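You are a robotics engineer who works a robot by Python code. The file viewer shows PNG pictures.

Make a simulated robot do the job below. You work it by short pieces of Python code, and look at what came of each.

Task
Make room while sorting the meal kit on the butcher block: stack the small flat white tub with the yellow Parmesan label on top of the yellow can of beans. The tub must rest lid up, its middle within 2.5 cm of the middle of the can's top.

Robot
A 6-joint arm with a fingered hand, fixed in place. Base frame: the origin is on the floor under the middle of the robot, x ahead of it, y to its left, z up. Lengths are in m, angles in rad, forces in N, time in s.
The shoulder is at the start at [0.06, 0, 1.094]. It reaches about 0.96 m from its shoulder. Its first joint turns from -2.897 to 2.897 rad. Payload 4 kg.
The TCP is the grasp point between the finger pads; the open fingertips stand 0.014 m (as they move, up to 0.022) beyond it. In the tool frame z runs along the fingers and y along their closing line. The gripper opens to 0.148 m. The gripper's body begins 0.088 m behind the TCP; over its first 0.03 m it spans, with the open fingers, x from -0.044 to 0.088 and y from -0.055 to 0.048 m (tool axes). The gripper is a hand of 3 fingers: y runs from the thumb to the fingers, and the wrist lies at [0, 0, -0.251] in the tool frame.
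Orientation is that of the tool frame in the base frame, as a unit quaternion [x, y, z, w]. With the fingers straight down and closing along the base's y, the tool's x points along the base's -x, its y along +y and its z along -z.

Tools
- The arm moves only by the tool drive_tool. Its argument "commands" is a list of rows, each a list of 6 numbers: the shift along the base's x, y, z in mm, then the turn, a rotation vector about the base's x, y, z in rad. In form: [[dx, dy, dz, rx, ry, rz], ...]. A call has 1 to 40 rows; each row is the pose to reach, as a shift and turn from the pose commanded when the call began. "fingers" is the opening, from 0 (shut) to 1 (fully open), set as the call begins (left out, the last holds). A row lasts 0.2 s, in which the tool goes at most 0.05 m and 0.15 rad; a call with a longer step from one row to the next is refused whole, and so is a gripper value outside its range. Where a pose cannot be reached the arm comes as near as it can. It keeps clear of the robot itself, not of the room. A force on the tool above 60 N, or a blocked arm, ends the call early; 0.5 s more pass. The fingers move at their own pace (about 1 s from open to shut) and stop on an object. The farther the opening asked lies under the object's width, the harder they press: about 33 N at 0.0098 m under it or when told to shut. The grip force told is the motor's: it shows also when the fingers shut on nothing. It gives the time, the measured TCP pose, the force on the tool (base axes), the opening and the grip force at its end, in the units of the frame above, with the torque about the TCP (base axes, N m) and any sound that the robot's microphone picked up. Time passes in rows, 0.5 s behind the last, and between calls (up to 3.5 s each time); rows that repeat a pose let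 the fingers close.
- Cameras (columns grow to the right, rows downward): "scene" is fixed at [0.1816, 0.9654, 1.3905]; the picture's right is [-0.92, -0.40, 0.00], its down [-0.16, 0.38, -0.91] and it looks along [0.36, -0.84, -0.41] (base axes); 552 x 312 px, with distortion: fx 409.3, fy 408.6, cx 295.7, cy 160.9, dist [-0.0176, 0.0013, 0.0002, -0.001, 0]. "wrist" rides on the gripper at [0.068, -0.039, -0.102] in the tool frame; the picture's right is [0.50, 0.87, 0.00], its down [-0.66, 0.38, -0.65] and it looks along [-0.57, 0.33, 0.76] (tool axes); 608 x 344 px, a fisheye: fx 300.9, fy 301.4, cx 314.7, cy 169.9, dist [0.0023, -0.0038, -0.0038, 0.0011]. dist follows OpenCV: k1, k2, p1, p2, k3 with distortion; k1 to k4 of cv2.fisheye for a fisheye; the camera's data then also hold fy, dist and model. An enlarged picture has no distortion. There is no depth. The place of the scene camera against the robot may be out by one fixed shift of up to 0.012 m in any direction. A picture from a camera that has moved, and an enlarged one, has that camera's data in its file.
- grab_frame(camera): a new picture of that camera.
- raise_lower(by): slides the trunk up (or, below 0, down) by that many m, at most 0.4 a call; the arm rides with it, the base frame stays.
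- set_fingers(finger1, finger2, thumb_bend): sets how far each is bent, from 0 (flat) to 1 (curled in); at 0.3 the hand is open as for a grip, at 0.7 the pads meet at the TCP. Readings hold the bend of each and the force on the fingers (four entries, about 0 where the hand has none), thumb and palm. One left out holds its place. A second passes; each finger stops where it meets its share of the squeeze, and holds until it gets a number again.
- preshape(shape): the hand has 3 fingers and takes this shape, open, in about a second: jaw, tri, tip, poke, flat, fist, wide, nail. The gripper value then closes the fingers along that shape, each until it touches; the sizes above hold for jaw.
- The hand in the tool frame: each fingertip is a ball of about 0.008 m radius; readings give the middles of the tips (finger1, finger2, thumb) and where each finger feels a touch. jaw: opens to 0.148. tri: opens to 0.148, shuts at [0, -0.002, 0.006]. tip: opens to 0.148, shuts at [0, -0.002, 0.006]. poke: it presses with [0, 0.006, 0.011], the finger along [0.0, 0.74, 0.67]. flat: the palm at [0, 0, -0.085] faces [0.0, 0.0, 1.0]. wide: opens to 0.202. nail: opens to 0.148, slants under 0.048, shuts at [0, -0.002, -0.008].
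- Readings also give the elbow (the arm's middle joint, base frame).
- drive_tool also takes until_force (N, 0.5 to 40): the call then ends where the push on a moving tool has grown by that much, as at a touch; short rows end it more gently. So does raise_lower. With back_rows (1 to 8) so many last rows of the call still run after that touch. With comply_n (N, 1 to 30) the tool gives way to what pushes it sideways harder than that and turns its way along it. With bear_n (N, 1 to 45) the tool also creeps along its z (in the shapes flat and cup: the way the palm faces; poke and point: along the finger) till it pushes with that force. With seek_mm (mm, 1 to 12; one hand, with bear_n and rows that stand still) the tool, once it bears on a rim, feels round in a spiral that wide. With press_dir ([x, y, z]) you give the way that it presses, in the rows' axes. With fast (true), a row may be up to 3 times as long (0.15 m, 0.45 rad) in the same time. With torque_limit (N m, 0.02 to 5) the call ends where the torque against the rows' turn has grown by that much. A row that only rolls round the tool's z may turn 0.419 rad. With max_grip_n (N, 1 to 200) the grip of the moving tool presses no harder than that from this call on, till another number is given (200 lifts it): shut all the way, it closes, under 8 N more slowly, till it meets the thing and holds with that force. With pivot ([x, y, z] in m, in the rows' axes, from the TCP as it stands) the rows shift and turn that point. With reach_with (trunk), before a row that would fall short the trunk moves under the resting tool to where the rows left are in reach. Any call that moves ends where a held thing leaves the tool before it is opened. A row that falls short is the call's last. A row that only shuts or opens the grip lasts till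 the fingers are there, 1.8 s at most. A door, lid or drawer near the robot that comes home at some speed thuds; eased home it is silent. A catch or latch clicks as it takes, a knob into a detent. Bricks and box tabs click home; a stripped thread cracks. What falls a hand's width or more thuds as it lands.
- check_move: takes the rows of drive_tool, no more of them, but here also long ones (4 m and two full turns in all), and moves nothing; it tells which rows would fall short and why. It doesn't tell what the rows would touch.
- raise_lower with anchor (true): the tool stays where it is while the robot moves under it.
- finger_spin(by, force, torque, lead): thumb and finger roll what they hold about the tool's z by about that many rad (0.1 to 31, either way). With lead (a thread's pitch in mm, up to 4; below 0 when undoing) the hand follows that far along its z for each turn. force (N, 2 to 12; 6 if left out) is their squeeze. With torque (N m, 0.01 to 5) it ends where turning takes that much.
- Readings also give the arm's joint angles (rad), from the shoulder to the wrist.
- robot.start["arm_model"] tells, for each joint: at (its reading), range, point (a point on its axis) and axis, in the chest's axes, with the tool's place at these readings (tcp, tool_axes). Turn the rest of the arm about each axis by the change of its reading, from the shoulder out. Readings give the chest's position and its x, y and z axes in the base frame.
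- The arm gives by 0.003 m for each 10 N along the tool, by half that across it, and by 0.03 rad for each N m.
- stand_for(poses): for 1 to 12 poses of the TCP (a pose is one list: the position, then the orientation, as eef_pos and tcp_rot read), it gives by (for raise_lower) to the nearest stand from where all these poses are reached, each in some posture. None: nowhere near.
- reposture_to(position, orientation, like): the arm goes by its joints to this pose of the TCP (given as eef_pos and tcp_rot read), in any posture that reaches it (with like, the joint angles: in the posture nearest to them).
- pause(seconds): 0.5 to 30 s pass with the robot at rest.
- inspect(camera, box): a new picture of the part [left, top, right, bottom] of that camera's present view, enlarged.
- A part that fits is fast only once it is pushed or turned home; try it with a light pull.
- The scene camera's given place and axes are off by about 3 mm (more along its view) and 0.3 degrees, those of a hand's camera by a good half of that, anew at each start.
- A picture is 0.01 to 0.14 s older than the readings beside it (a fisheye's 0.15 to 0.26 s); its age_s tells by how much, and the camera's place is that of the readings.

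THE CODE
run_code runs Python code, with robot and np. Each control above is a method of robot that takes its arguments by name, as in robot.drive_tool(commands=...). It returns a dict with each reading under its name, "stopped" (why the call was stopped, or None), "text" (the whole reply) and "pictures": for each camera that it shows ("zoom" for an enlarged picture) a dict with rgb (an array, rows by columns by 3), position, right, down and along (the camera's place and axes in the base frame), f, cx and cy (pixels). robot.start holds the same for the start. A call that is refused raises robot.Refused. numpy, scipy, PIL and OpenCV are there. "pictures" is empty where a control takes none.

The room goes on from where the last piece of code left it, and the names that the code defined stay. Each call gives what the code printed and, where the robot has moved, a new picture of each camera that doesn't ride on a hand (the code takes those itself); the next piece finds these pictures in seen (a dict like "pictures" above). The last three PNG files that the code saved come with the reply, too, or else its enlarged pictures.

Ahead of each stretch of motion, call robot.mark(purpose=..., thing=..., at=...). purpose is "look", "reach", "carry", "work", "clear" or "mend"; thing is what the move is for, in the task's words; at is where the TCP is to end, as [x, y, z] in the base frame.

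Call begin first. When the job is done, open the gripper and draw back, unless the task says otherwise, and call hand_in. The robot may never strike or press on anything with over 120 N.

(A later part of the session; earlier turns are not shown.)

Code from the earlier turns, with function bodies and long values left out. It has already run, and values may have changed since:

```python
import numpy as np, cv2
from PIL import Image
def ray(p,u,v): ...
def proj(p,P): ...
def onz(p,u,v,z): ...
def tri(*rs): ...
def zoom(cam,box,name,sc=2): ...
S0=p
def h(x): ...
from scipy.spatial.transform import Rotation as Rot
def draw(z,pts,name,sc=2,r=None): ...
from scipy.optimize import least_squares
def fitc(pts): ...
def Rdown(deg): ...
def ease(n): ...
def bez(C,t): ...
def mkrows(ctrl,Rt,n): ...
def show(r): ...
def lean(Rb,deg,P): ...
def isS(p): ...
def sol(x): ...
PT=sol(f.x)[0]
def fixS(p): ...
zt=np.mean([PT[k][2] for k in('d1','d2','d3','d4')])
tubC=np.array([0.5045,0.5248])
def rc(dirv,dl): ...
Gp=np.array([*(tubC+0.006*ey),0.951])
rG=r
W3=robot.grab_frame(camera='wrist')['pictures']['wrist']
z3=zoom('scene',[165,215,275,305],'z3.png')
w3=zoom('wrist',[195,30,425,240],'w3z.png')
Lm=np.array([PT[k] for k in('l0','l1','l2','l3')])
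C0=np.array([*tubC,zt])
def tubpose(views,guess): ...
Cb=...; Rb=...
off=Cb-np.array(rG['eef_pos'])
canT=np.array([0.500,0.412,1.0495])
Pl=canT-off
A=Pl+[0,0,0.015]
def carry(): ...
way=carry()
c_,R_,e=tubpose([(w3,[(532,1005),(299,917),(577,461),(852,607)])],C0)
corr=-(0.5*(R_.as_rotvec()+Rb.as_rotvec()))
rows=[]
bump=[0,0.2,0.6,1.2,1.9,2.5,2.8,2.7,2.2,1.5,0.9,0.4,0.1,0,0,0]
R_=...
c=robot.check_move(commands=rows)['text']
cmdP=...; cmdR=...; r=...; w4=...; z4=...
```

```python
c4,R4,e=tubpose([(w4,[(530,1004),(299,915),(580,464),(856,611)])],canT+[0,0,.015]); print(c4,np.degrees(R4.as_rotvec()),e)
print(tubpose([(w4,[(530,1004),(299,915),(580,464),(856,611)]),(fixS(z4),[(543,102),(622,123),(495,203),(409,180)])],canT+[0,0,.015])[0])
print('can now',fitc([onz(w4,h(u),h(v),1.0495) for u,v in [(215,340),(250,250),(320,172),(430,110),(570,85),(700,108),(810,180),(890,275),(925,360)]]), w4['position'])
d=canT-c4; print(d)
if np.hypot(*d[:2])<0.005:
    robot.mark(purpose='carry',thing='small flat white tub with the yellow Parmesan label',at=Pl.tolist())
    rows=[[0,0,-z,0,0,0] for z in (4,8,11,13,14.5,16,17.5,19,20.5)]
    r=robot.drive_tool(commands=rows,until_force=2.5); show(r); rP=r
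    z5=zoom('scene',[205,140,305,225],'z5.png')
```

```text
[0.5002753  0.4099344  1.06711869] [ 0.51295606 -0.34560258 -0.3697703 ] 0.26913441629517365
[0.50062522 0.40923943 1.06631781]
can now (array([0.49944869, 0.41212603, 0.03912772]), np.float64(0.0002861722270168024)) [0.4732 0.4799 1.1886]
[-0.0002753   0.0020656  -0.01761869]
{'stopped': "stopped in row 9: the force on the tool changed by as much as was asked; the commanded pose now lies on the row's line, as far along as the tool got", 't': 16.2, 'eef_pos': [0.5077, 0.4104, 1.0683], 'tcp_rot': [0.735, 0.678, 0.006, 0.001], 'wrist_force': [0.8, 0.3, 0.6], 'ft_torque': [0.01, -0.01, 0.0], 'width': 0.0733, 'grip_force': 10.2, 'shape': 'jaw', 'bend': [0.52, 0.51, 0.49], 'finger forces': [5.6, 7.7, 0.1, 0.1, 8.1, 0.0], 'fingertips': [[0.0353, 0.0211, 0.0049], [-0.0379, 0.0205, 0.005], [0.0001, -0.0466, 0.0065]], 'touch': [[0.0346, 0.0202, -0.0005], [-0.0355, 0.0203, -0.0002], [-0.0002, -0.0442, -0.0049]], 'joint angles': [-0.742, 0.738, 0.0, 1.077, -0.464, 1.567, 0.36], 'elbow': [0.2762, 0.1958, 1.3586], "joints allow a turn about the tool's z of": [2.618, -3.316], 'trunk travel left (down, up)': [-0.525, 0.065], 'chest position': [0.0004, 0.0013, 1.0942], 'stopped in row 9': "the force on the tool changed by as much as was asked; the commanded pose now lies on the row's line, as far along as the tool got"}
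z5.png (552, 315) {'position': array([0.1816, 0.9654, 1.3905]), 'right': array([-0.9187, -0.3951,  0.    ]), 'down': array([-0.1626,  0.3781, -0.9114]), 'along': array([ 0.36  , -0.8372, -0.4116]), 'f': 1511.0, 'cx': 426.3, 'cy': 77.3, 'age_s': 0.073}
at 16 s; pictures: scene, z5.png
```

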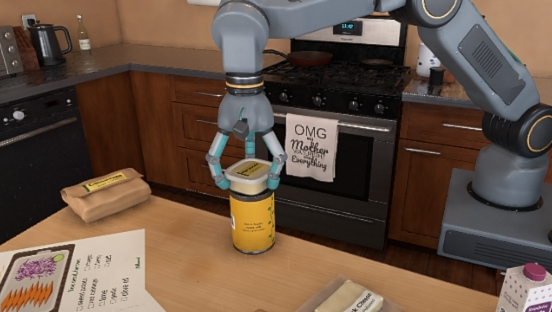

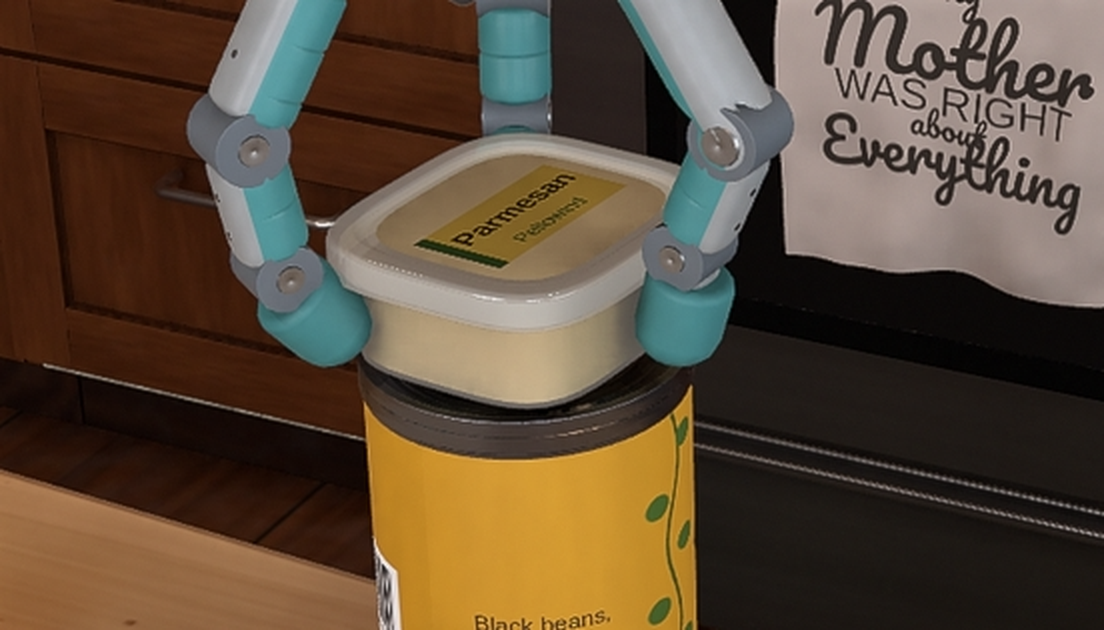

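```python
cmdP=np.array(rP['eef_pos']); E=np.array([0.475,0.385,1.19])
rows=mkrows([cmdP+[0,0,0.07],cmdP+[-0.003,-0.002,0.10],E],cmdR,8)
c=robot.check_move(commands=rows)['text'];print(c)
robot.mark(purpose='clear',thing='small flat white tub with the yellow Parmesan label',at=E.tolist())
r=robot.drive_tool(commands=[[0,0,0,0,0,0]],fingers=0.9); show(r)
if r['width']>0.115 and max(r['finger forces'])<0.6 and 'every row is in reach' in c:
    r=robot.drive_tool(commands=rows,fingers=1.0); show(r)
W6=robot.grab_frame(camera='wrist')['pictures']['wrist']
Image.fromarray(W6['rgb']).resize((1216,688),Image.LANCZOS).save('w6.png')
z6=zoom('scene',[205,140,305,225],'z6.png')
```

```text
max step 26.04294572161883 0.0
every row is in reach
fingertips at the last pose, as now bent (base frame): [[0.499, 0.419, 1.185], [0.493, 0.347, 1.184], [0.43, 0.389, 1.183]]
{'stopped': None, 't': 17.8, 'eef_pos': [0.5077, 0.4102, 1.068], 'tcp_rot': [0.735, 0.678, 0.006, 0.001], 'wrist_force': [-0.2, 0.8, 0.6], 'mean force': [-0.04, -0.29, 0.35], 'ft_torque': [0.02, -0.01, 0.0], 'width': 0.133, 'grip_force': 0.1, 'shape': 'jaw', 'bend': [0.34, 0.34, 0.34], 'finger forces': [0.0, 0.1, 0.0, 0.0, 0.1, 0.0], 'fingertips': [[0.0638, 0.0363, 0.0055], [-0.0635, 0.0362, 0.006], [-0.0005, -0.0746, 0.0062]], 'joint angles': [-0.742, 0.738, 0.0, 1.079, -0.464, 1.566, 0.36], 'elbow': [0.2762, 0.1958, 1.3586], "joints allow a turn about the tool's z of": [2.618, -3.316], 'trunk travel left (down, up)': [-0.525, 0.065], 'chest position': [0.0004, 0.0014, 1.0942]}
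{'stopped': None, 't': 19.8, 'eef_pos': [0.4747, 0.3859, 1.1885], 'tcp_rot': [0.735, 0.678, 0.007, 0.002], 'wrist_force': [0.1, 0.3, 0.4], 'ft_torque': [-0.03, 0.0, 0.02], 'width': 0.1481, 'grip_force': 0.1, 'shape': 'jaw', 'bend': [0.29, 0.3, 0.3], 'finger forces': [0.0, 0.1, 0.0, 0.0, 0.0, 0.0], 'fingertips': [[0.072, 0.0409, 0.006], [-0.0711, 0.0408, 0.0065], [-0.0005, -0.0818, 0.0065]], 'joint angles': [-0.749, 0.597, 0.0, 0.953, -0.623, 1.922, 0.206], 'elbow': [0.2454, 0.1714, 1.395], "joints allow a turn about the tool's z of": [2.793, -3.142], 'trunk travel left (down, up)': [-0.525, 0.065], 'chest position': [0.0002, 0.0013, 1.0942]}
z6.png (552, 315) {'position': array([0.1816, 0.9654, 1.3905]), 'right': array([-0.9187, -0.3951,  0.    ]), 'down': array([-0.1626,  0.3781, -0.9114]), 'along': array([ 0.36  , -0.8372, -0.4116]), 'f': 1511.0, 'cx': 426.3, 'cy': 77.3, 'age_s': 0.106}
at 20 s; pictures: scene, w6.png, z6.png
```

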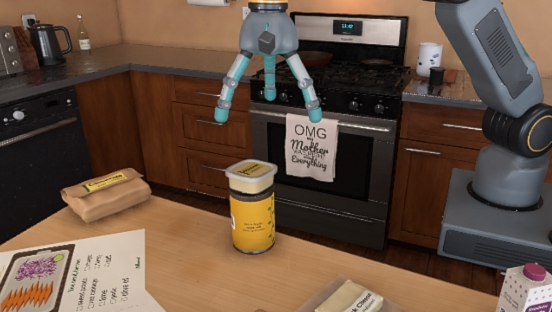

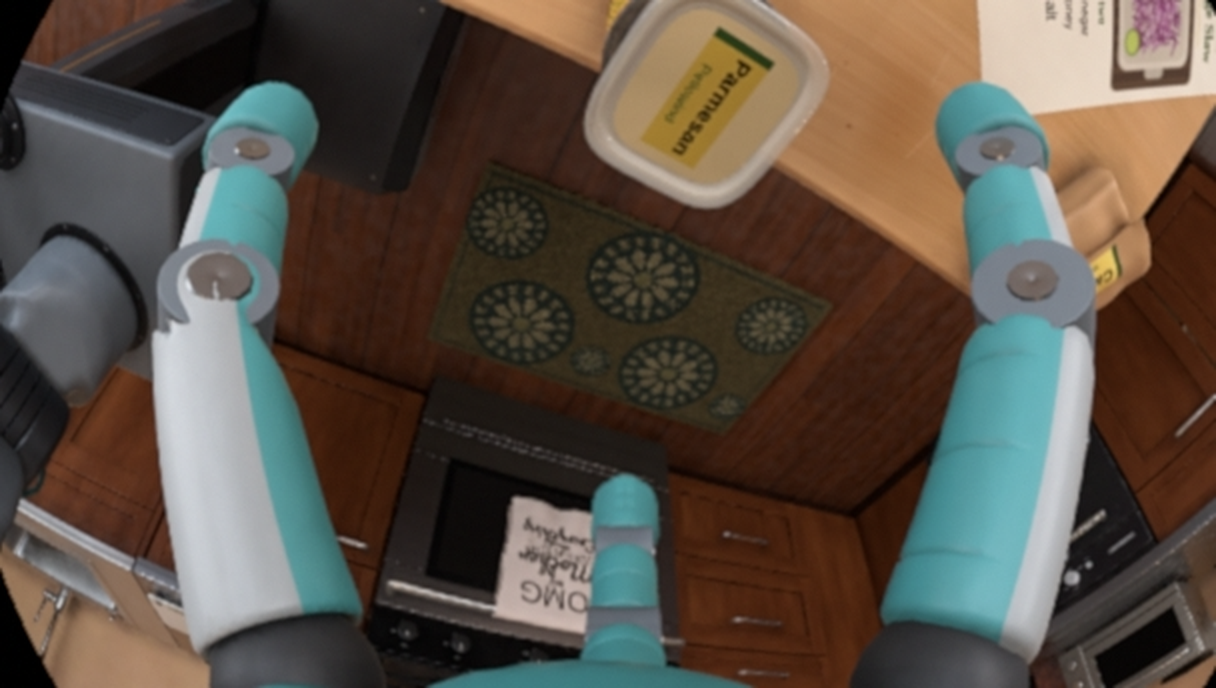

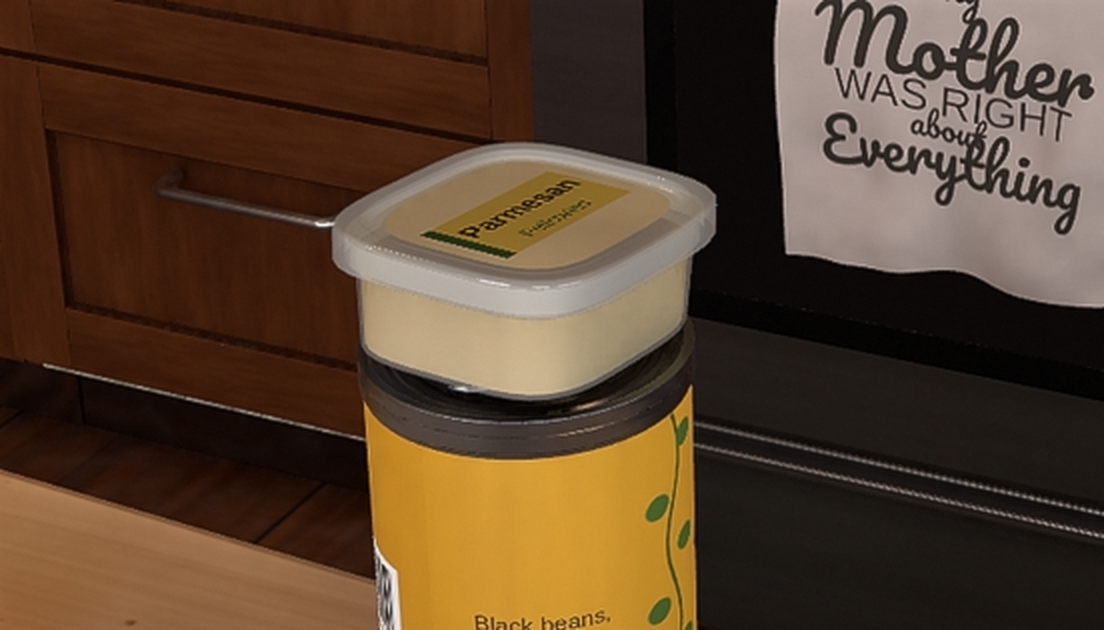

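```python
c6,R6,e=tubpose([(W6,[(692,169),(641,139),(720,27),(773,63)]),(fixS(z6),[(549,171),(629,191),(506,259),(420,235)])],canT)
print(c6,np.degrees(R6.as_rotvec()),e,'offset',np.hypot(*(c6+R6.apply([0,0,.016])-canT)[:2]))
z7=zoom('scene',[205,140,305,225],'z7.png')
print('change',np.abs(z7['rgb'].astype(float)-z6['rgb']).mean())
S1=robot.grab_frame(camera='scene')['pictures']['scene']
Image.fromarray(np.vstack([S0['rgb'],S1['rgb']])).resize((1104,1248),Image.LANCZOS).save('cmp.png')
```

```text
[0.50025994 0.40947883 1.04879927] [ 4.83158392 -0.69997793 -0.15152487] 4.440883251351238 offset 0.003869026013737807
z7.png (552, 315) {'position': array([0.1816, 0.9654, 1.3905]), 'right': array([-0.9187, -0.3951,  0.    ]), 'down': array([-0.1626,  0.3781, -0.9114]), 'along': array([ 0.36  , -0.8372, -0.4116]), 'f': 1511.0, 'cx': 426.3, 'cy': 77.3, 'age_s': 0.106}
change 0.7970324361628709
at 20 s; pictures: z7.png, cmp.png
```

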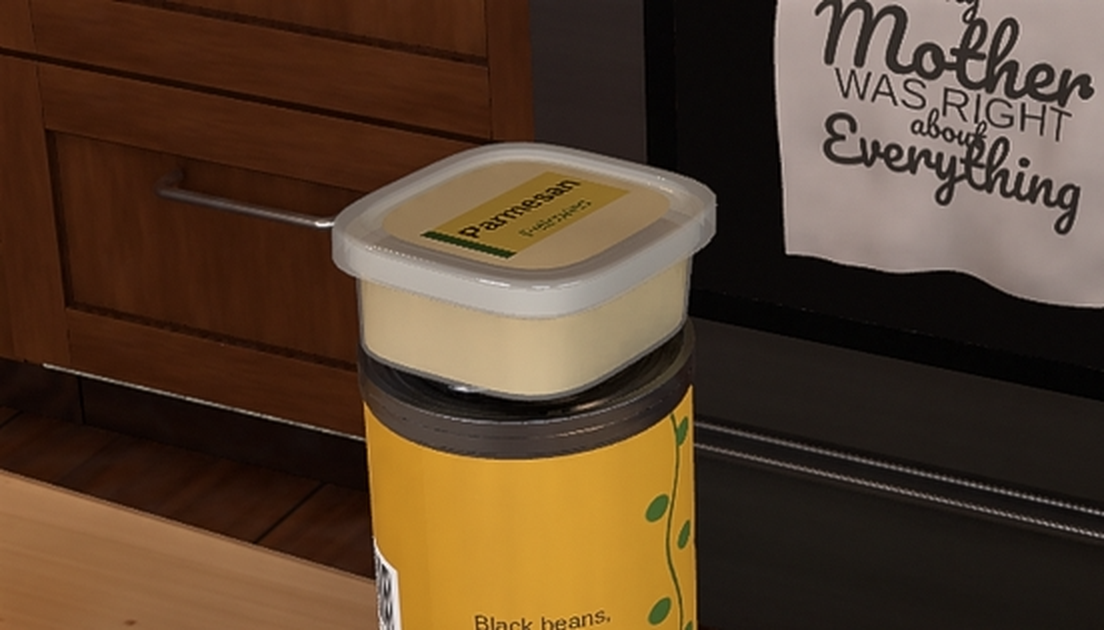

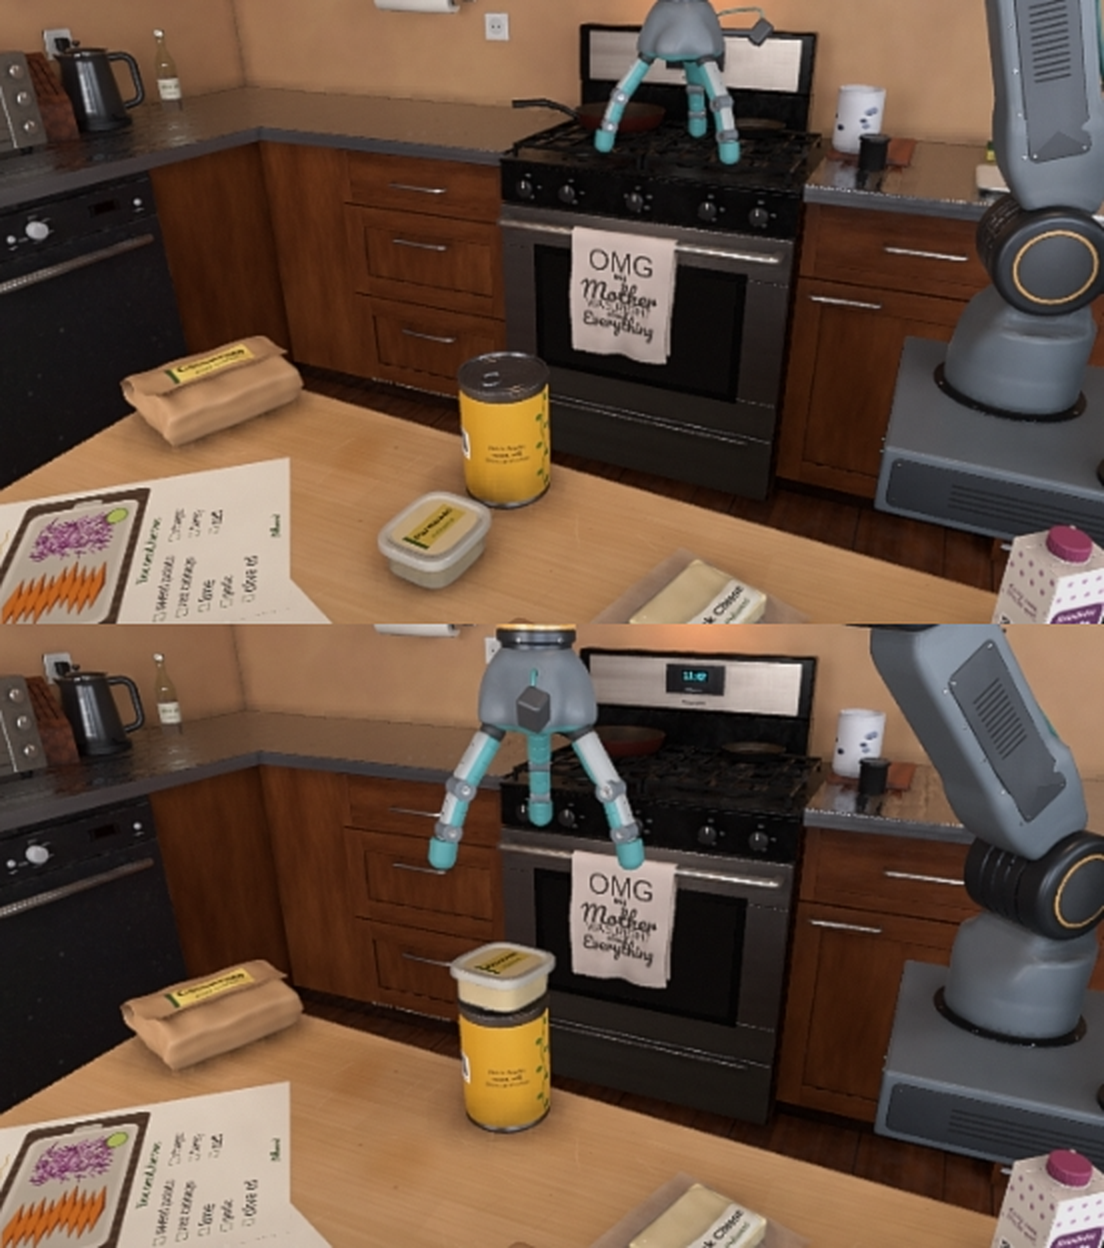

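```python
r=robot.pause(seconds=2)
z8=zoom('scene',[205,140,305,225],'z8.png')
g=lambda z:cv2.cvtColor(z['rgb'][65:205,160:365],cv2.COLOR_RGB2GRAY).astype(np.float32)
print(cv2.phaseCorrelate(g(z7),g(z8)),np.abs(g(z7)-g(z8)).mean())
```

```text
z8.png (552, 315) {'position': array([0.1816, 0.9654, 1.3905]), 'right': array([-0.9187, -0.3951,  0.    ]), 'down': array([-0.1626,  0.3781, -0.9114]), 'along': array([ 0.36  , -0.8372, -0.4116]), 'f': 1511.0, 'cx': 426.3, 'cy': 77.3, 'age_s': 0.098}
((0.009917615897791165, -0.004252171144315753), 0.9909374208913909) 0.8989547
at 22 s; pictures: scene, z8.png
```

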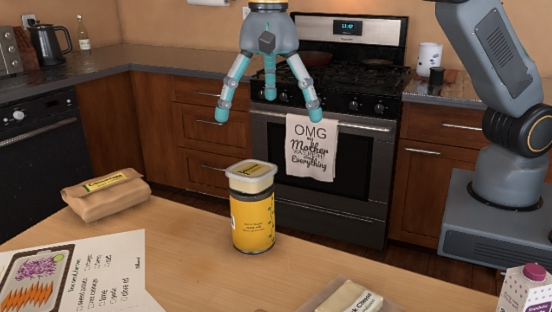

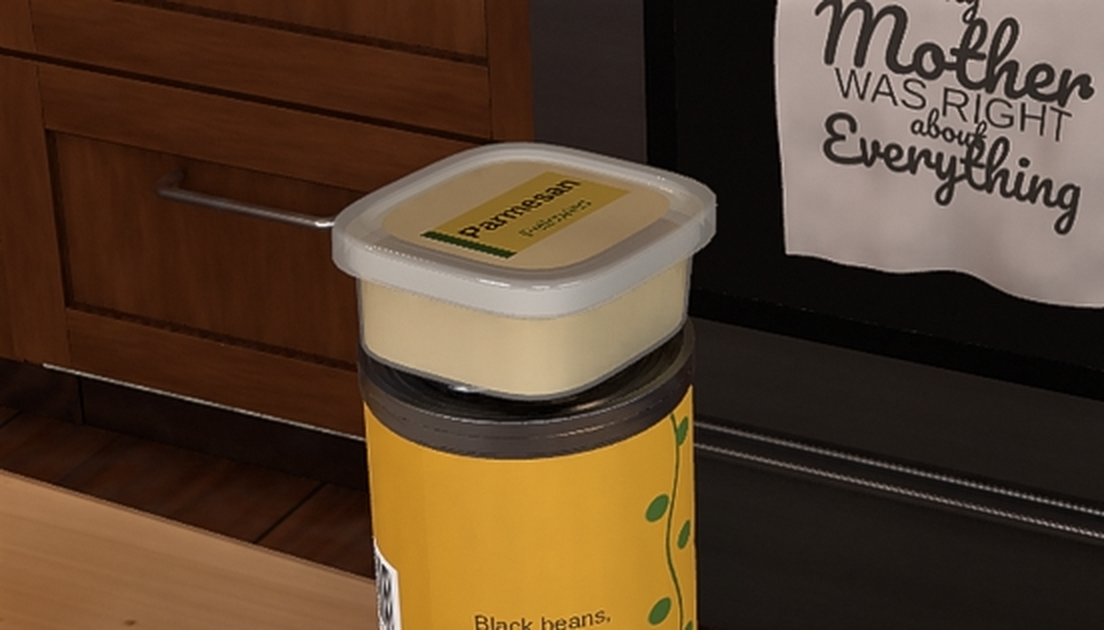

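Request:
hand_in()

```text
Handed in.
```

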